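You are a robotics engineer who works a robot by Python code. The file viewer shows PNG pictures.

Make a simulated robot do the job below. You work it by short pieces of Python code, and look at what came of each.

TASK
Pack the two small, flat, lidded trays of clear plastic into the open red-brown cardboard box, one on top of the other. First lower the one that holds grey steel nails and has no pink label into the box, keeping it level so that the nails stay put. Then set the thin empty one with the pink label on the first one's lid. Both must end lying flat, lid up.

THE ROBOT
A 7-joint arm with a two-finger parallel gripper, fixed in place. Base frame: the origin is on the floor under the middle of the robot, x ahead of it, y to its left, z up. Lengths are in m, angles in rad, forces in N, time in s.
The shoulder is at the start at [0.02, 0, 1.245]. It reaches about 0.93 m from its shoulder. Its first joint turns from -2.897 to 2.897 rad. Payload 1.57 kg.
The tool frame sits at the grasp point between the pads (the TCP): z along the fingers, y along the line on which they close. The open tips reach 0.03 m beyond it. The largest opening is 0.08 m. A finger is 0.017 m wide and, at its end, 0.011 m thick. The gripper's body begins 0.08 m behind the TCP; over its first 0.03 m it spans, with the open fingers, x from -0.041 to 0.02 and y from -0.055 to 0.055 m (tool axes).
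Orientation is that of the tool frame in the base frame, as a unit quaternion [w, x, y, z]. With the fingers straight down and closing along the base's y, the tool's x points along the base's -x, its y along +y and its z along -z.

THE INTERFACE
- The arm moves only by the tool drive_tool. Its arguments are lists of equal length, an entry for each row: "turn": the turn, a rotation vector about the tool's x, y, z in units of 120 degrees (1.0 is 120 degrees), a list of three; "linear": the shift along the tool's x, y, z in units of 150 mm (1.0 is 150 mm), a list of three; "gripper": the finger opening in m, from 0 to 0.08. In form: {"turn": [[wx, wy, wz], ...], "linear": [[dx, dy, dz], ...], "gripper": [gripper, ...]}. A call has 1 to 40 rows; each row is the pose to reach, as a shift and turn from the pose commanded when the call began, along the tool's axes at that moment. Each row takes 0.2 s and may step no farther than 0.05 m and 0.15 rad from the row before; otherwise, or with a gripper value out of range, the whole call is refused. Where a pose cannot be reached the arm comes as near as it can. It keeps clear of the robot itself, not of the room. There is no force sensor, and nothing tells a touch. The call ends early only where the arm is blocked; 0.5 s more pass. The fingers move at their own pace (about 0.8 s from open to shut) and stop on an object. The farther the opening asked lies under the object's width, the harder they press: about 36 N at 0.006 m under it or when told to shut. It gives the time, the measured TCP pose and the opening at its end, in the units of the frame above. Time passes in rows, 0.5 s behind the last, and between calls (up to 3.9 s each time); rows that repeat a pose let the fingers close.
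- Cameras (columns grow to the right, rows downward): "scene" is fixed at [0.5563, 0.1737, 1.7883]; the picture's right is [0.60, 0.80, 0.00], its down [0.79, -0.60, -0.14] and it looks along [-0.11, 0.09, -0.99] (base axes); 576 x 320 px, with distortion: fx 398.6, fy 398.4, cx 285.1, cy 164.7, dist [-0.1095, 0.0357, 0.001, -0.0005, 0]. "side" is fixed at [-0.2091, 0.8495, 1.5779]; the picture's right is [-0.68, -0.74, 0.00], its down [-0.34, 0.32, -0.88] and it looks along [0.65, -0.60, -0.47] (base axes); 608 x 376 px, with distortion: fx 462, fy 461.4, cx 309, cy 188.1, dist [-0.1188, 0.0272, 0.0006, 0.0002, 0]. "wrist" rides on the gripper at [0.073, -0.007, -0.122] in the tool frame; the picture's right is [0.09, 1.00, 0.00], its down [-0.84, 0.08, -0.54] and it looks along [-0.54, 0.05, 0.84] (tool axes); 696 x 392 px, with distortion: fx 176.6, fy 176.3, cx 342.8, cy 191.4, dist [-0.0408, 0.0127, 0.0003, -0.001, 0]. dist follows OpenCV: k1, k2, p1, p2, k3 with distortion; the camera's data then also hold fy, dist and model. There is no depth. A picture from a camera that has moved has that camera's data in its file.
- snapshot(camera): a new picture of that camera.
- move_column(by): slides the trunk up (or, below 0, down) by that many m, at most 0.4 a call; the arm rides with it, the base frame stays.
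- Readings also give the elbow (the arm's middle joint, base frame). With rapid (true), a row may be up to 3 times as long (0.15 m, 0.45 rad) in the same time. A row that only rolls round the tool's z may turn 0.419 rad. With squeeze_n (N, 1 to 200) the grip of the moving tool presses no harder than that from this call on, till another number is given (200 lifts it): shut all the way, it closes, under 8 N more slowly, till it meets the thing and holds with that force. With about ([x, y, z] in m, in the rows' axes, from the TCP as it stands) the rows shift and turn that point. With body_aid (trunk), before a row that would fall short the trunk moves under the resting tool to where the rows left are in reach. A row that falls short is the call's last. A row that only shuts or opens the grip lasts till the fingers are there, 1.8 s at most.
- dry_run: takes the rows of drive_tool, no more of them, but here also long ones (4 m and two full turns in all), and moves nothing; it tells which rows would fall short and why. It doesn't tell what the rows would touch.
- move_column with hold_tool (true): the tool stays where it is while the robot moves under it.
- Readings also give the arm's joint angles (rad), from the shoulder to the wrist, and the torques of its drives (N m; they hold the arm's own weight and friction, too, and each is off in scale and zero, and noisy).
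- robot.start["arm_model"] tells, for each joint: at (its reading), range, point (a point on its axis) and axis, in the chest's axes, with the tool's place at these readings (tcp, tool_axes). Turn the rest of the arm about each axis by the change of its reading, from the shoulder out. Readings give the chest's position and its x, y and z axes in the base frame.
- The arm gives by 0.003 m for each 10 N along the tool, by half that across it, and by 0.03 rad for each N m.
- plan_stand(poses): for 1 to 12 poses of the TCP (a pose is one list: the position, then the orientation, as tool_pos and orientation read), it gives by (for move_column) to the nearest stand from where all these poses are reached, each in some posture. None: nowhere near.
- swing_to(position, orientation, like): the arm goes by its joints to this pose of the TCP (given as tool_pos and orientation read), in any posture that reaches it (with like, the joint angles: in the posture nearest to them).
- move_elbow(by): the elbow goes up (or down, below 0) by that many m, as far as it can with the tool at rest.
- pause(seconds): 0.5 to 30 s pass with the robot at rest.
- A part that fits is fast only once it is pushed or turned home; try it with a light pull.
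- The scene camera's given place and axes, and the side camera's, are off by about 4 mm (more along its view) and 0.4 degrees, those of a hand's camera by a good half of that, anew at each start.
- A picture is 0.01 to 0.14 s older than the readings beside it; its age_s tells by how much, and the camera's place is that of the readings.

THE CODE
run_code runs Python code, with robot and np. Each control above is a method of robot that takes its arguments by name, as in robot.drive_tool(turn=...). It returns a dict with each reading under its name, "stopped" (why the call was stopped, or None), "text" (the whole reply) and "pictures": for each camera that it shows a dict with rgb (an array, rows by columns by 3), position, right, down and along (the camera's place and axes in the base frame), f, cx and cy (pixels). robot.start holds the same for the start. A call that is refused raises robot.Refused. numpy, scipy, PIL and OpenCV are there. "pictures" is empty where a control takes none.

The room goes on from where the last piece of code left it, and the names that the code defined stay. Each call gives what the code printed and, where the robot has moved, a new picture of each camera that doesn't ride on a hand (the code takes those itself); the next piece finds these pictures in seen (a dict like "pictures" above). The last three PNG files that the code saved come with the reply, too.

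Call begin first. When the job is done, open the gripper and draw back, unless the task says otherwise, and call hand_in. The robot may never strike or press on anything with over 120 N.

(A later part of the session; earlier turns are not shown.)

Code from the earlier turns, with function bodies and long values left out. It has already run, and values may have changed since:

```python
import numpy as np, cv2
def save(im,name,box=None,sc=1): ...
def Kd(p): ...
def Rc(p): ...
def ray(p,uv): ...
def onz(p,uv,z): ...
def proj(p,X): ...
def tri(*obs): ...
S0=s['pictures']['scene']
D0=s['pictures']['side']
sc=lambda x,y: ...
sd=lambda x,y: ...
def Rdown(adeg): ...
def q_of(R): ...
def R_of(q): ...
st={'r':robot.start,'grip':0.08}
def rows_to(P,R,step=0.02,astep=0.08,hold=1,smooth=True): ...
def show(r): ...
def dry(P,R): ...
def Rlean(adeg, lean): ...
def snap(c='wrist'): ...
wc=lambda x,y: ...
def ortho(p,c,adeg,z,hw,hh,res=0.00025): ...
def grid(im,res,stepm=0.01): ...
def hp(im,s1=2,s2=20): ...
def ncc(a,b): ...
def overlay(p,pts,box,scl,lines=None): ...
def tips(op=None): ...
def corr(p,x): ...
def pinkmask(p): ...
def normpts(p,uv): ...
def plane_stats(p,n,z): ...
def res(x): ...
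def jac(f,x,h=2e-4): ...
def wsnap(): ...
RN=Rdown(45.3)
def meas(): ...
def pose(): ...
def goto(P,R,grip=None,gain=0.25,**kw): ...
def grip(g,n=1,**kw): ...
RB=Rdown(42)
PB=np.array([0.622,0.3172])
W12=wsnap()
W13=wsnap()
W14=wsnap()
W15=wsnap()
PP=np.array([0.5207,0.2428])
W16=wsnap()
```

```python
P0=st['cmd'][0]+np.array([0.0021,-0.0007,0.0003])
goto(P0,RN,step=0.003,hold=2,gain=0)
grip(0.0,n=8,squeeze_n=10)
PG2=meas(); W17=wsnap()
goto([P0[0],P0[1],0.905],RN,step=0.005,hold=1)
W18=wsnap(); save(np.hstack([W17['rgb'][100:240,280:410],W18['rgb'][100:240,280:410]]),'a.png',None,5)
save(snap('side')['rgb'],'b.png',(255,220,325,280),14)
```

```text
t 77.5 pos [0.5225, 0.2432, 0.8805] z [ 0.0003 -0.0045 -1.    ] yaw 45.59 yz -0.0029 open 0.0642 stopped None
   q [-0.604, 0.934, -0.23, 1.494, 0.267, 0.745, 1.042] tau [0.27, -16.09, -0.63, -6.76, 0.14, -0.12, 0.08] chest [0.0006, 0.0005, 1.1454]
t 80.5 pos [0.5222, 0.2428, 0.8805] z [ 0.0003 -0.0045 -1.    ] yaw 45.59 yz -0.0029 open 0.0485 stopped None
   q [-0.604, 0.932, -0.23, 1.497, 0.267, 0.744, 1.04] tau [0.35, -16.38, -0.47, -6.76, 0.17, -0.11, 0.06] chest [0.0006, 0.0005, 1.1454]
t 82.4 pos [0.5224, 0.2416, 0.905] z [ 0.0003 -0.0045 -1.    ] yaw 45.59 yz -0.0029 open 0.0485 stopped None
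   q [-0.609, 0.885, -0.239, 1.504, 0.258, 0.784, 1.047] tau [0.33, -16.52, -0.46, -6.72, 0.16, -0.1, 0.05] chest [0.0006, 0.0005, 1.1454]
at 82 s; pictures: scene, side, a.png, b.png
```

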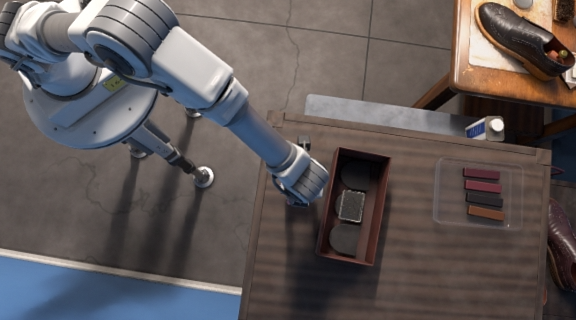

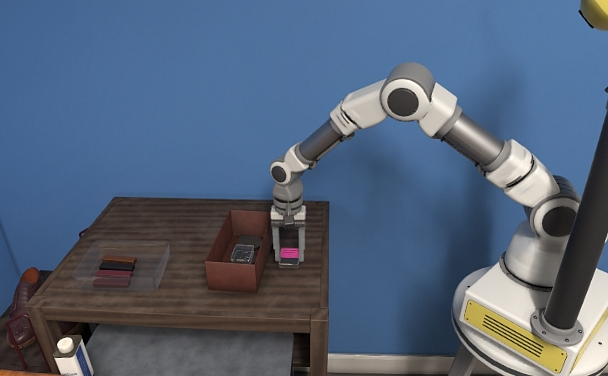

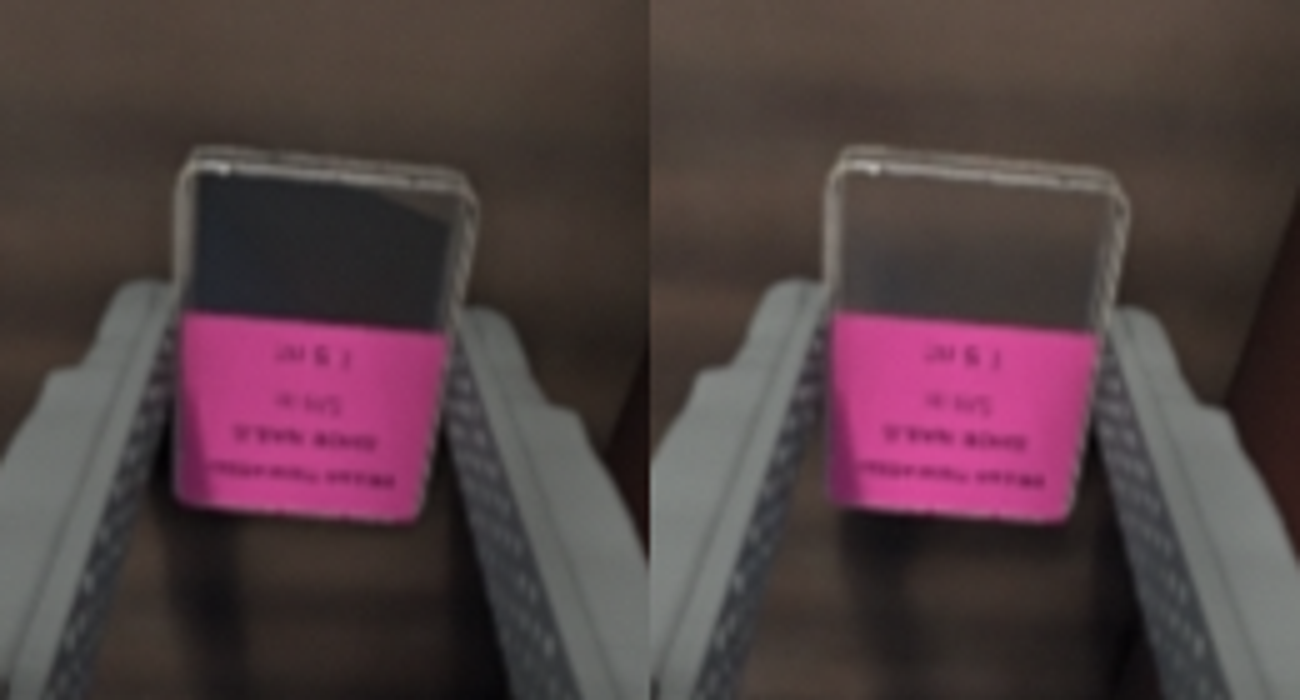

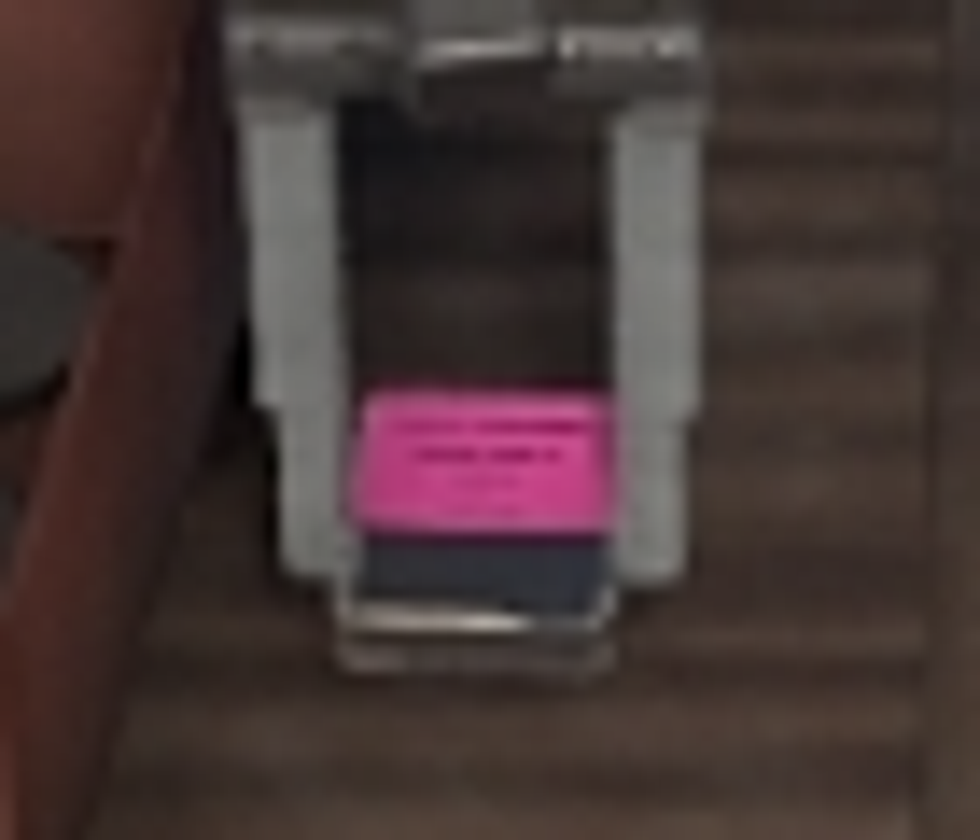

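```python
goto([P0[0],P0[1],0.995],RN,step=0.014,hold=1)
goto([*PB,0.995],RB,step=0.016,hold=1)
goto([*PB,0.95],RB,step=0.010,hold=1)
W19=wsnap()
goto([*PB,0.923],RB,step=0.007,hold=2)
W20=wsnap(); save(np.hstack([W19['rgb'][80:240,270:420],W20['rgb'][80:240,270:420]]),'a.png',None,5)
save(snap('side')['rgb'],'b.png',(205,205,285,285),12)
save(np.hstack([grid(ortho(W20,PB,42,z,0.05,0.06,0.0002),0.0002) for z in (0.8785,0.9025)]),'c.png')
```

```text
t 85.0 pos [0.5231, 0.2441, 0.9954] z [ 0.0003 -0.0045 -1.    ] yaw 45.59 yz -0.0029 open 0.0485 stopped None
   q [-0.63, 0.738, -0.272, 1.478, 0.218, 0.955, 1.073] tau [0.22, -15.38, -0.41, -7.61, 0.17, -0.1, 0.08] chest [0.0006, 0.0005, 1.1454]
t 87.7 pos [0.6229, 0.3174, 0.9943] z [ 0.0024  0.0055 -1.    ] yaw 42.35 yz 0.0055 open 0.0485 stopped None
   q [-0.567, 1.145, -0.26, 0.672, 0.248, 1.34, 1.234] tau [0.31, -20.06, -0.03, -8.64, 0.22, -0.19, 0.01] chest [0.0007, 0.0005, 1.1454]
t 89.4 pos [0.6218, 0.3175, 0.9502] z [ 0.0008  0.0018 -1.    ] yaw 42.1 yz 0.0018 open 0.0485 stopped None
   q [-0.569, 1.194, -0.253, 0.707, 0.25, 1.26, 1.232] tau [-0.06, -19.88, -0.03, -8.39, 0.2, -0.18, 0.03] chest [0.0006, 0.0005, 1.1454]
t 91.1 pos [0.6223, 0.3164, 0.9229] z [ 0.0008  0.0018 -1.    ] yaw 42.1 yz 0.0018 open 0.0485 stopped None
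   q [-0.567, 1.23, -0.25, 0.714, 0.253, 1.218, 1.23] tau [0.19, -20.06, -0.23, -8.4, 0.19, -0.1, 0.06] chest [0.0006, 0.0005, 1.1454]
at 91 s; pictures: scene, side, a.png, b.png, c.png
```

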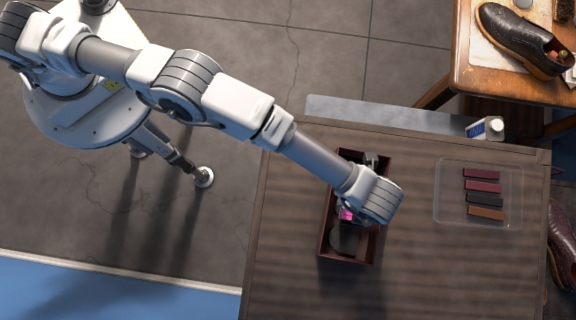

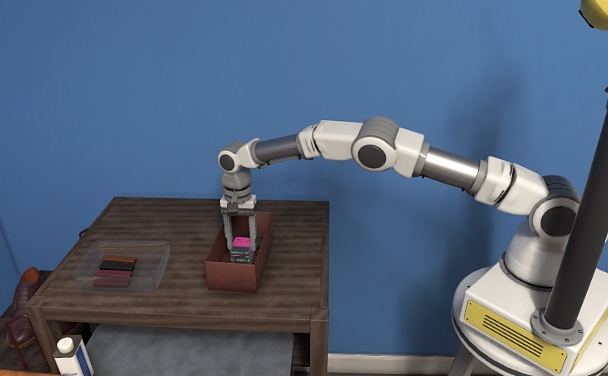

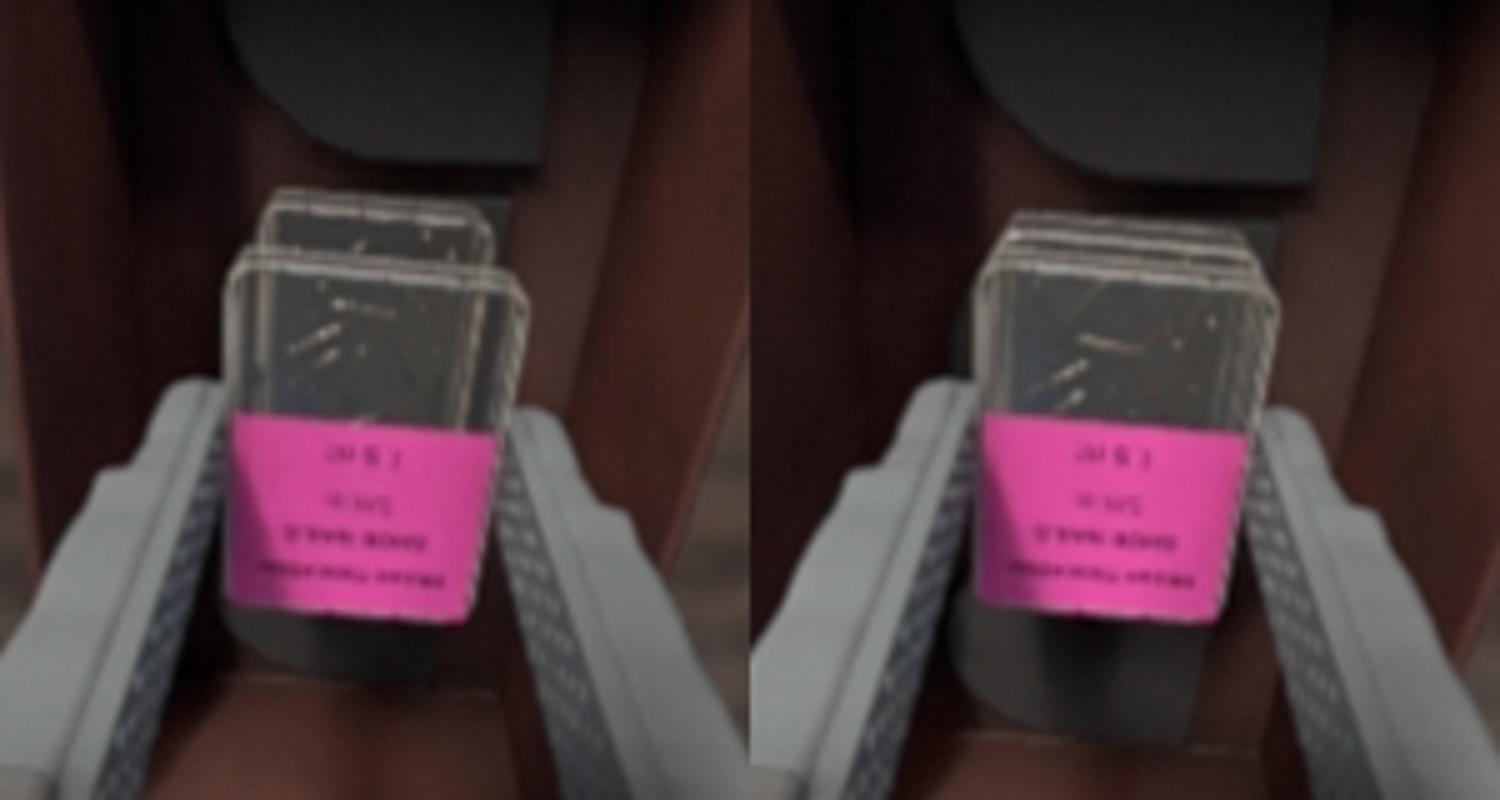

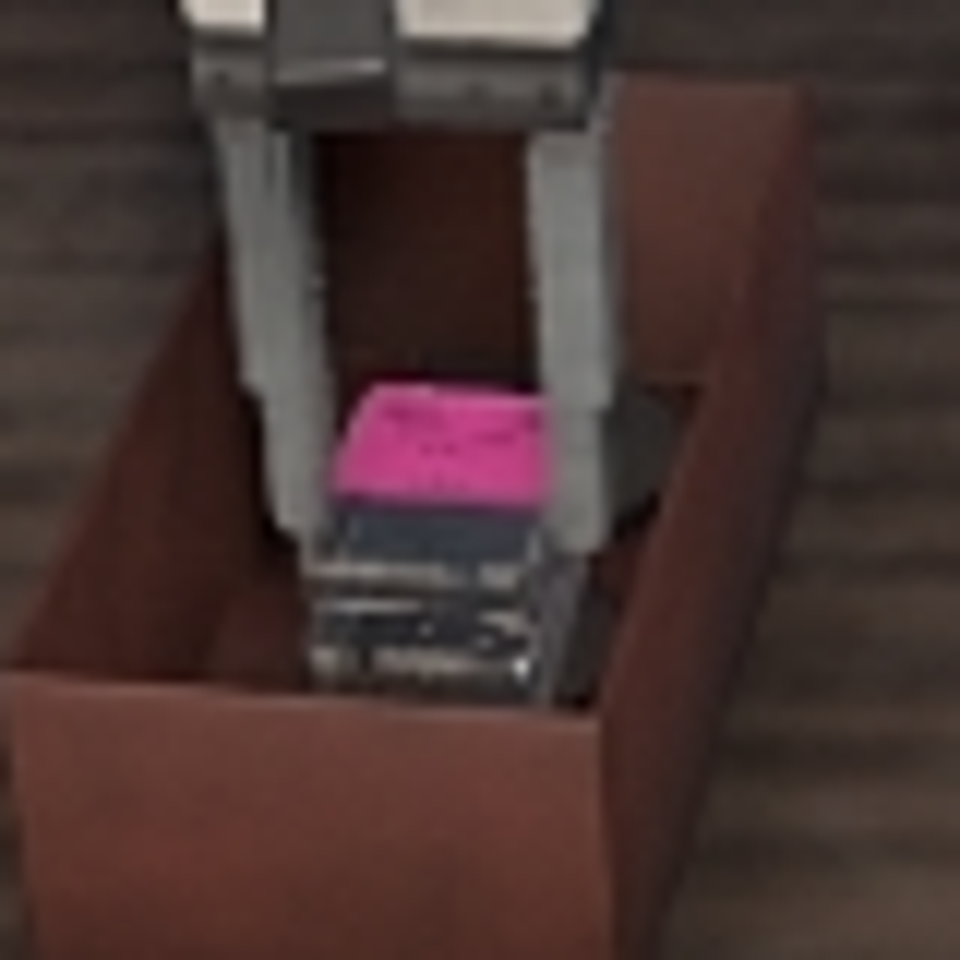

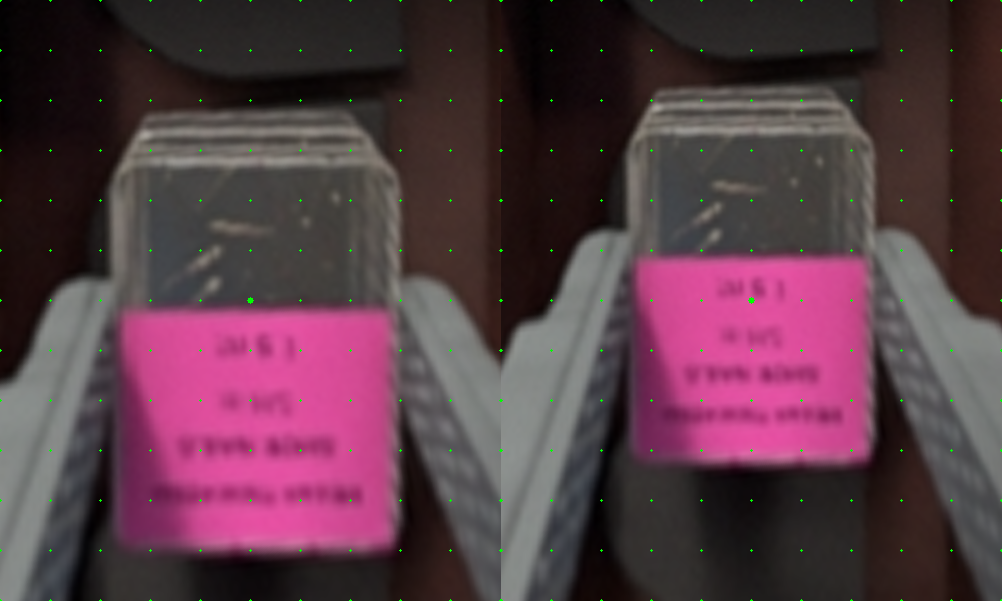

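```python
seq=[]
for z in (0.916,0.9145,0.9132,0.912,0.9108,0.9096,0.9084):
    r=goto([*PB,z],RB,step=0.003,hold=2,gain=0.0)
    seq.append(wsnap())
    if r['joint torques'][1]>-18.9: print('touch'); break
save(np.hstack([w['rgb'][100:240,295:395] for w in seq[-4:]]),'a.png',None,4)
```

```text
t 92.4 pos [0.6218, 0.3162, 0.917] z [ 0.0008  0.0018 -1.    ] yaw 42.1 yz 0.0018 open 0.0485 stopped None
   q [-0.567, 1.241, -0.248, 0.714, 0.253, 1.208, 1.23] tau [0.39, -19.87, -0.19, -8.65, 0.18, -0.13, 0.06] chest [0.0006, 0.0005, 1.1454]
t 93.2 pos [0.6214, 0.3162, 0.9147] z [ 0.0008  0.0018 -1.    ] yaw 42.1 yz 0.0018 open 0.0485 stopped None
   q [-0.567, 1.244, -0.248, 0.71, 0.253, 1.208, 1.23] tau [0.53, -20.14, -0.03, -8.38, 0.21, -0.16, 0.02] chest [0.0006, 0.0005, 1.1454]
t 93.8 pos [0.6212, 0.3165, 0.9127] z [ 0.0008  0.0018 -1.    ] yaw 42.1 yz 0.0018 open 0.0485 stopped None
   q [-0.569, 1.243, -0.248, 0.716, 0.253, 1.203, 1.232] tau [0.4, -20.03, -0.14, -8.72, 0.18, -0.11, 0.05] chest [0.0006, 0.0005, 1.1454]
t 94.5 pos [0.6218, 0.3165, 0.912] z [ 0.0008  0.0018 -1.    ] yaw 42.1 yz 0.0018 open 0.0485 stopped None
   q [-0.567, 1.248, -0.248, 0.71, 0.253, 1.204, 1.23] tau [0.31, -20.14, -0.09, -8.49, 0.19, -0.15, 0.07] chest [0.0006, 0.0005, 1.1454]
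t 95.2 pos [0.622, 0.3177, 0.9118] z [ 0.0008  0.0018 -1.    ] yaw 42.1 yz 0.0018 open 0.0485 stopped None
   q [-0.569, 1.246, -0.248, 0.716, 0.253, 1.201, 1.232] tau [0.13, -19.02, 0.06, -8.27, 0.24, -0.05, 0.05] chest [0.0006, 0.0005, 1.1454]
t 95.9 pos [0.6225, 0.3174, 0.9115] z [ 0.0008  0.0018 -1.    ] yaw 42.1 yz 0.0018 open 0.0485 stopped None
   q [-0.567, 1.25, -0.246, 0.709, 0.253, 1.203, 1.23] tau [0.98, -17.25, -0.37, -7.49, 0.12, -0.22, 0.07] chest [0.0004, 0.0004, 1.1454]
touch
at 96 s; pictures: scene, side, a.png
```

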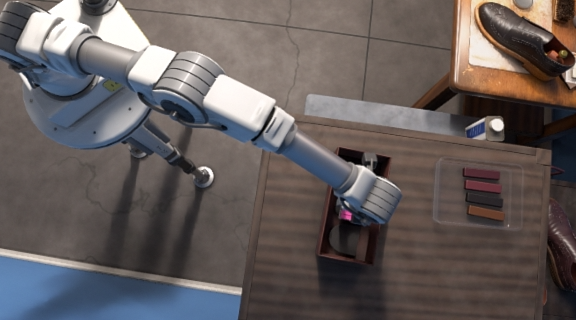

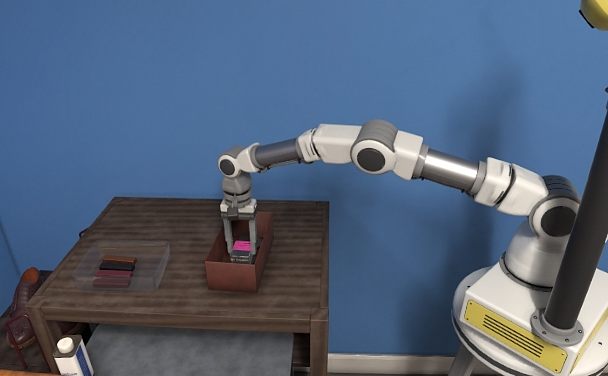

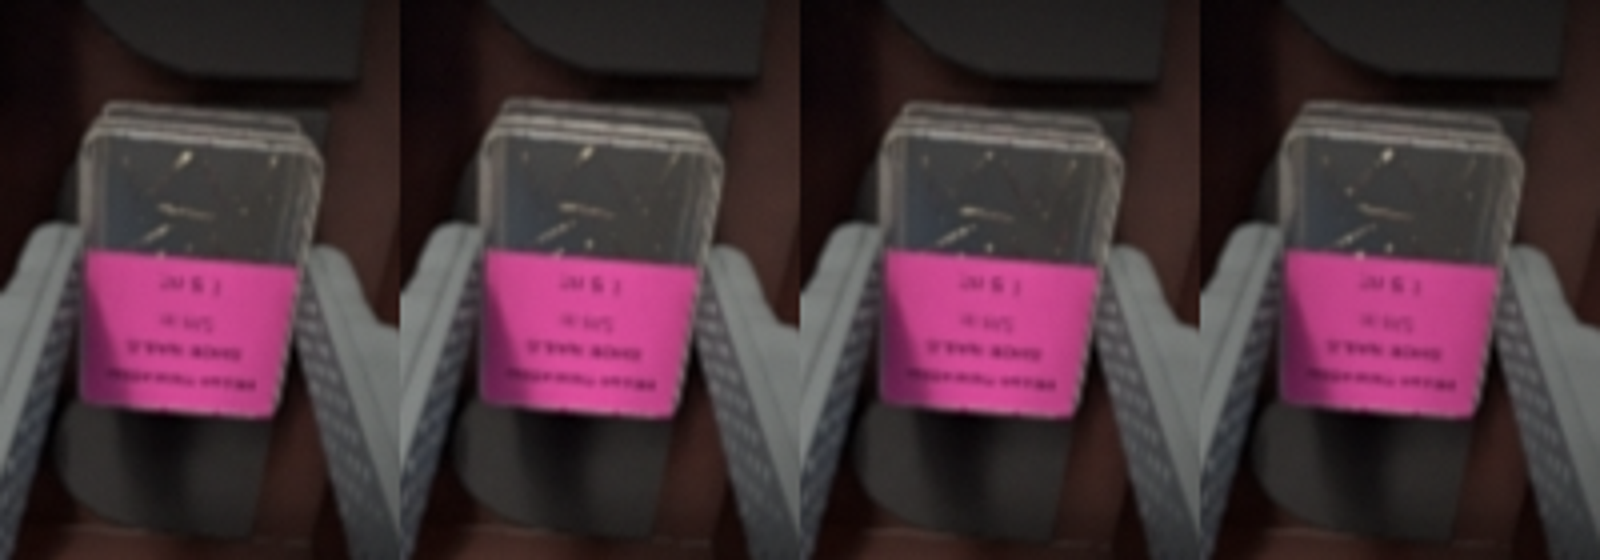

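```python
goto([*PB,0.9108],RB,step=0.003,hold=1,gain=0.0)
grip(0.062,n=4)
W21=wsnap()
goto([*PB,0.94],RB,step=0.006,hold=1)
W22=wsnap()
goto([*PB,1.0],RB,step=0.015,hold=1)
W23=wsnap()
save(np.hstack([w['rgb'][70:240,280:410] for w in (W21,W22,W23)]),'a.png',None,4)
save(snap('side')['rgb'],'b.png',(205,205,285,285),12)
```

```text
t 96.5 pos [0.6217, 0.3179, 0.9113] z [ 0.0008  0.0018 -1.    ] yaw 42.1 yz 0.0018 open 0.0485 stopped None
   q [-0.567, 1.25, -0.248, 0.71, 0.253, 1.203, 1.232] tau [0.23, -17.82, -0.07, -7.36, 0.2, -0.08, 0.06] chest [0.0004, 0.0004, 1.1453]
t 97.8 pos [0.6204, 0.3164, 0.911] z [ 0.0008  0.0018 -1.    ] yaw 42.1 yz 0.0018 open 0.0626 stopped None
   q [-0.567, 1.25, -0.248, 0.71, 0.253, 1.201, 1.232] tau [0.4, -19.82, -0.1, -8.55, 0.18, -0.1, 0.06] chest [0.0006, 0.0005, 1.1454]
t 100.0 pos [0.6212, 0.3175, 0.9411] z [ 0.0026  0.001  -1.    ] yaw 42.1 yz 0.0026 open 0.0626 stopped None
   q [-0.569, 1.208, -0.25, 0.707, 0.248, 1.246, 1.234] tau [0.63, -19.04, -0.07, -8.95, 0.18, -0.02, 0.07] chest [0.0006, 0.0005, 1.1454]
t 101.5 pos [0.6224, 0.3154, 0.9988] z [ 0.0008  0.0018 -1.    ] yaw 41.99 yz 0.0018 open 0.0626 stopped None
   q [-0.564, 1.14, -0.253, 0.665, 0.237, 1.353, 1.241] tau [0.19, -19.67, 0.06, -8.48, 0.18, -0.18, 0.02] chest [0.0006, 0.0005, 1.1454]
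at 102 s; pictures: scene, side, a.png, b.png
```

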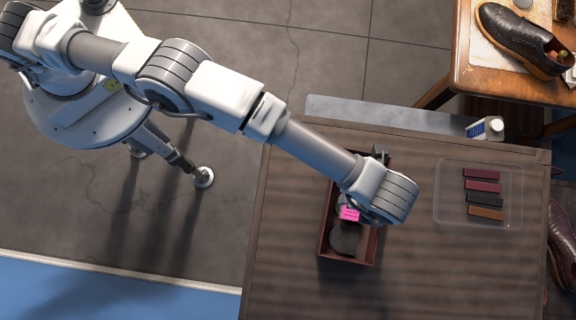

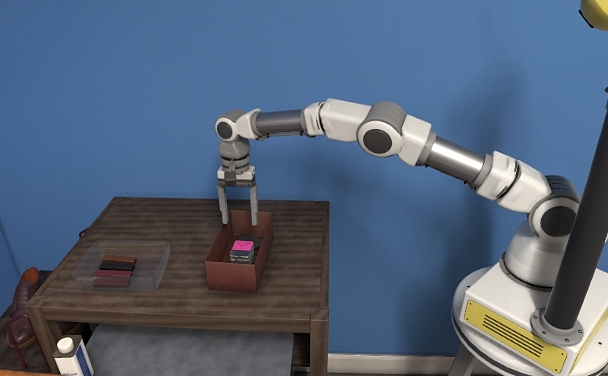

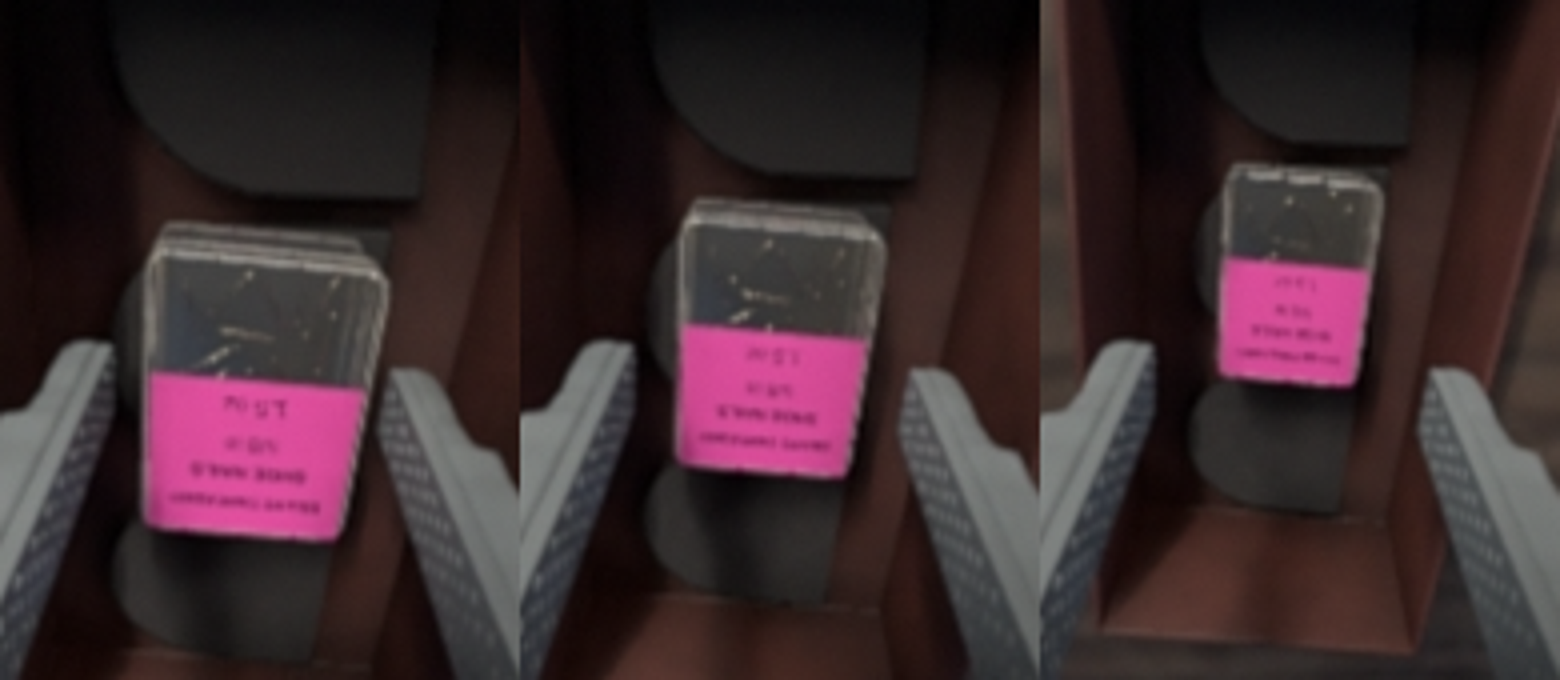

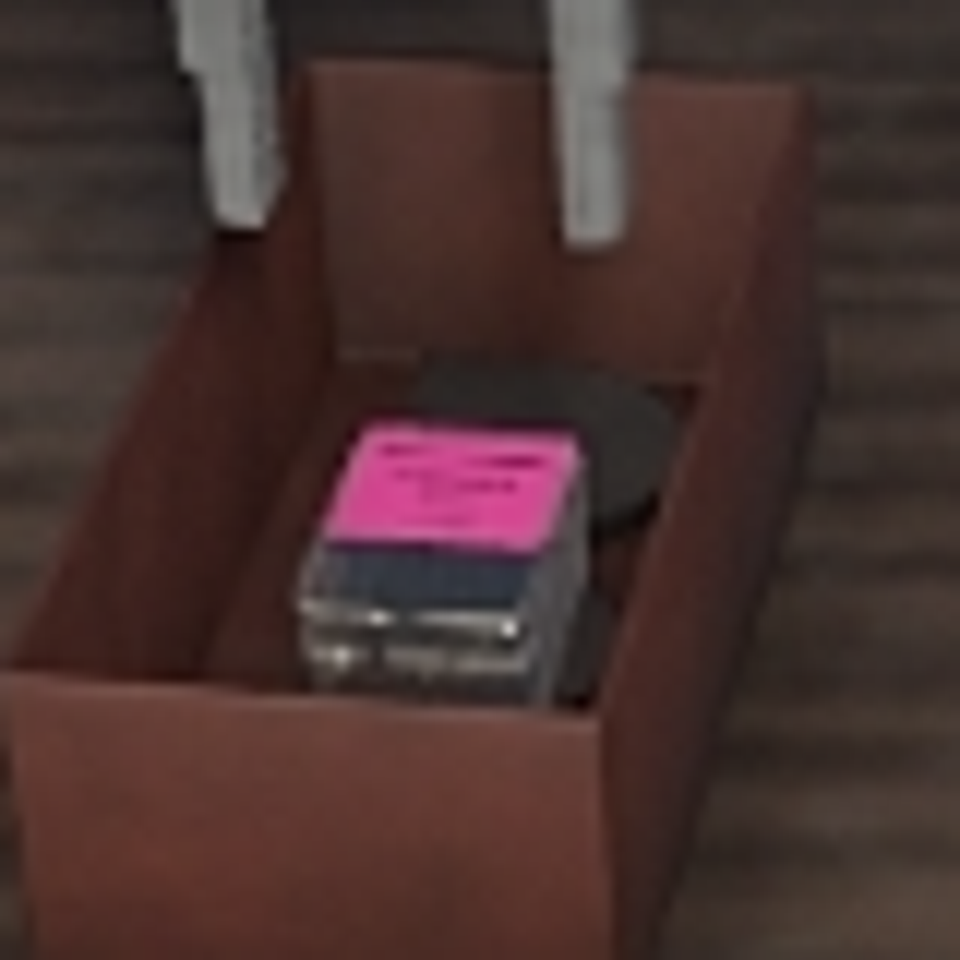

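```python
goto([0.60,0.315,1.05],RB,grip=0.08,step=0.025,hold=1)
goto([0.40,0.32,1.10],Rdown(70),step=0.03,hold=1)
r=robot.pause(seconds=3); show(r)
Sf=snap('scene');Df=snap('side')
save(np.hstack([S0['rgb'][100:300,240:560],Sf['rgb'][100:300,240:560]]),'a.png',None,2.5)
save(np.hstack([D0['rgb'][190:310,180:320],Df['rgb'][190:310,180:320]]),'b.png',None,5.5)
```

```text
t 102.7 pos [0.6005, 0.3147, 1.0504] z [-0.0024 -0.0055 -1.    ] yaw 42.1 yz -0.0055 open 0.0803 stopped None
   q [-0.593, 1.016, -0.262, 0.763, 0.222, 1.389, 1.25] tau [0.29, -17.96, -0.23, -9.24, 0.16, -0.02, 0.09] chest [0.0005, 0.0005, 1.1454]
t 105.3 pos [0.4001, 0.3202, 1.1006] z [ 0.0004  0.002  -1.    ] yaw 69.72 yz 0.002 open 0.0803 stopped None
   q [-0.857, 0.44, -0.208, 1.63, 0.101, 1.082, 0.974] tau [0.27, -12.0, 0.06, -8.63, 0.14, -0.11, 0.09] chest [0.0001, 0.0003, 1.1439]
t 108.3 pos [0.4004, 0.3205, 1.1009] z [-0.0016  0.0023 -1.    ] yaw 69.72 yz 0.0016 open 0.0803 stopped None
   q [-0.855, 0.44, -0.208, 1.628, 0.101, 1.084, 0.974] tau [0.33, -12.22, 0.37, -8.46, 0.18, -0.1, 0.06] chest [0.0002, 0.0003, 1.1439]
at 108 s; pictures: scene, side, a.png, b.png
```

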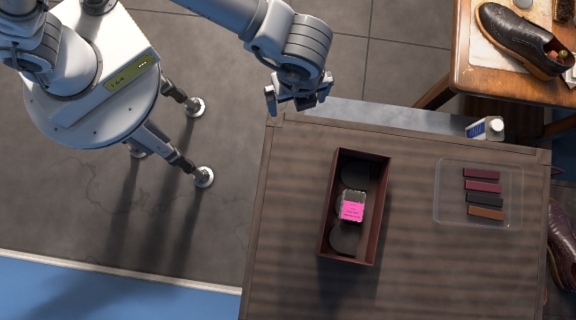

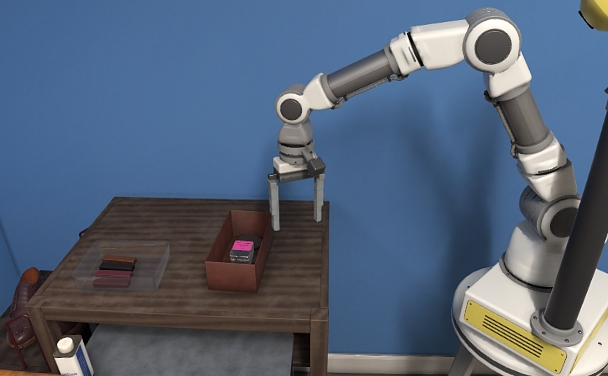

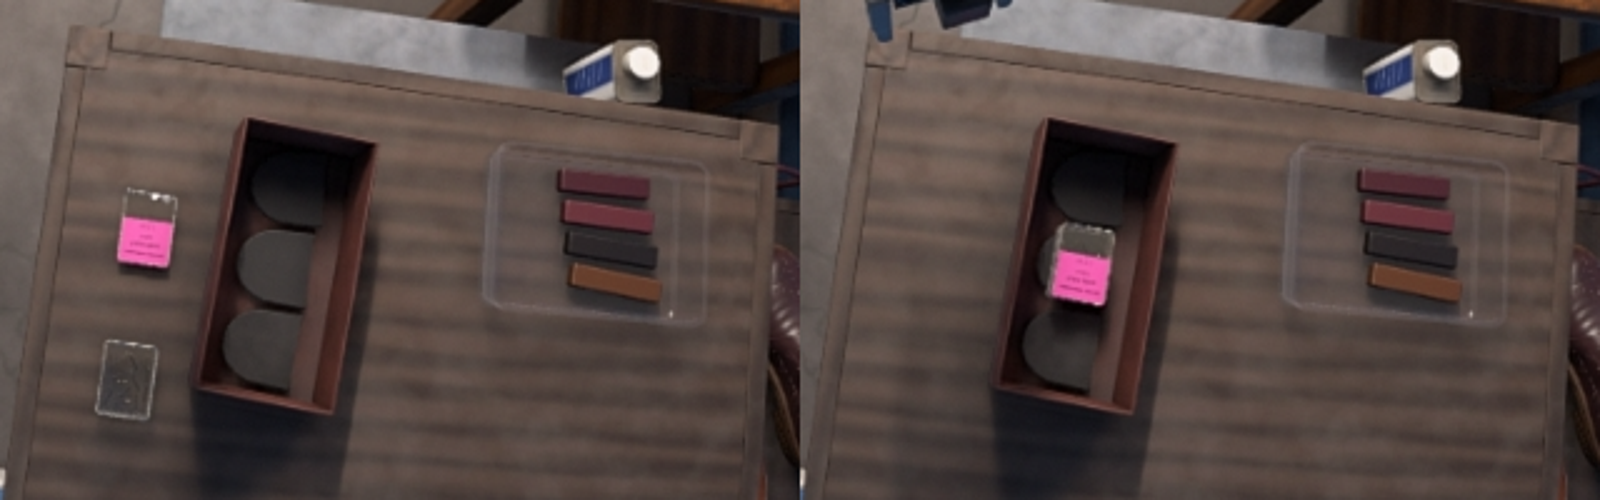

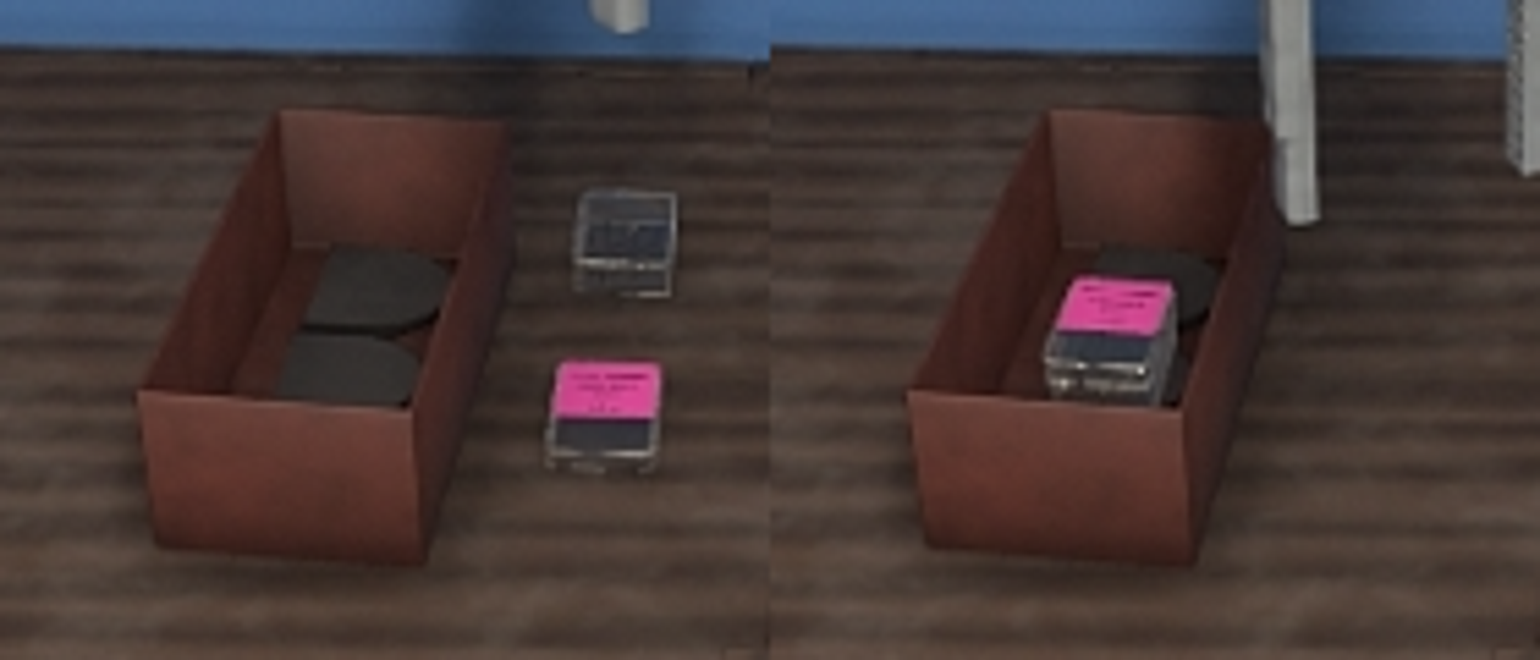

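Request:
hand_in()

```text
Handed in.
```

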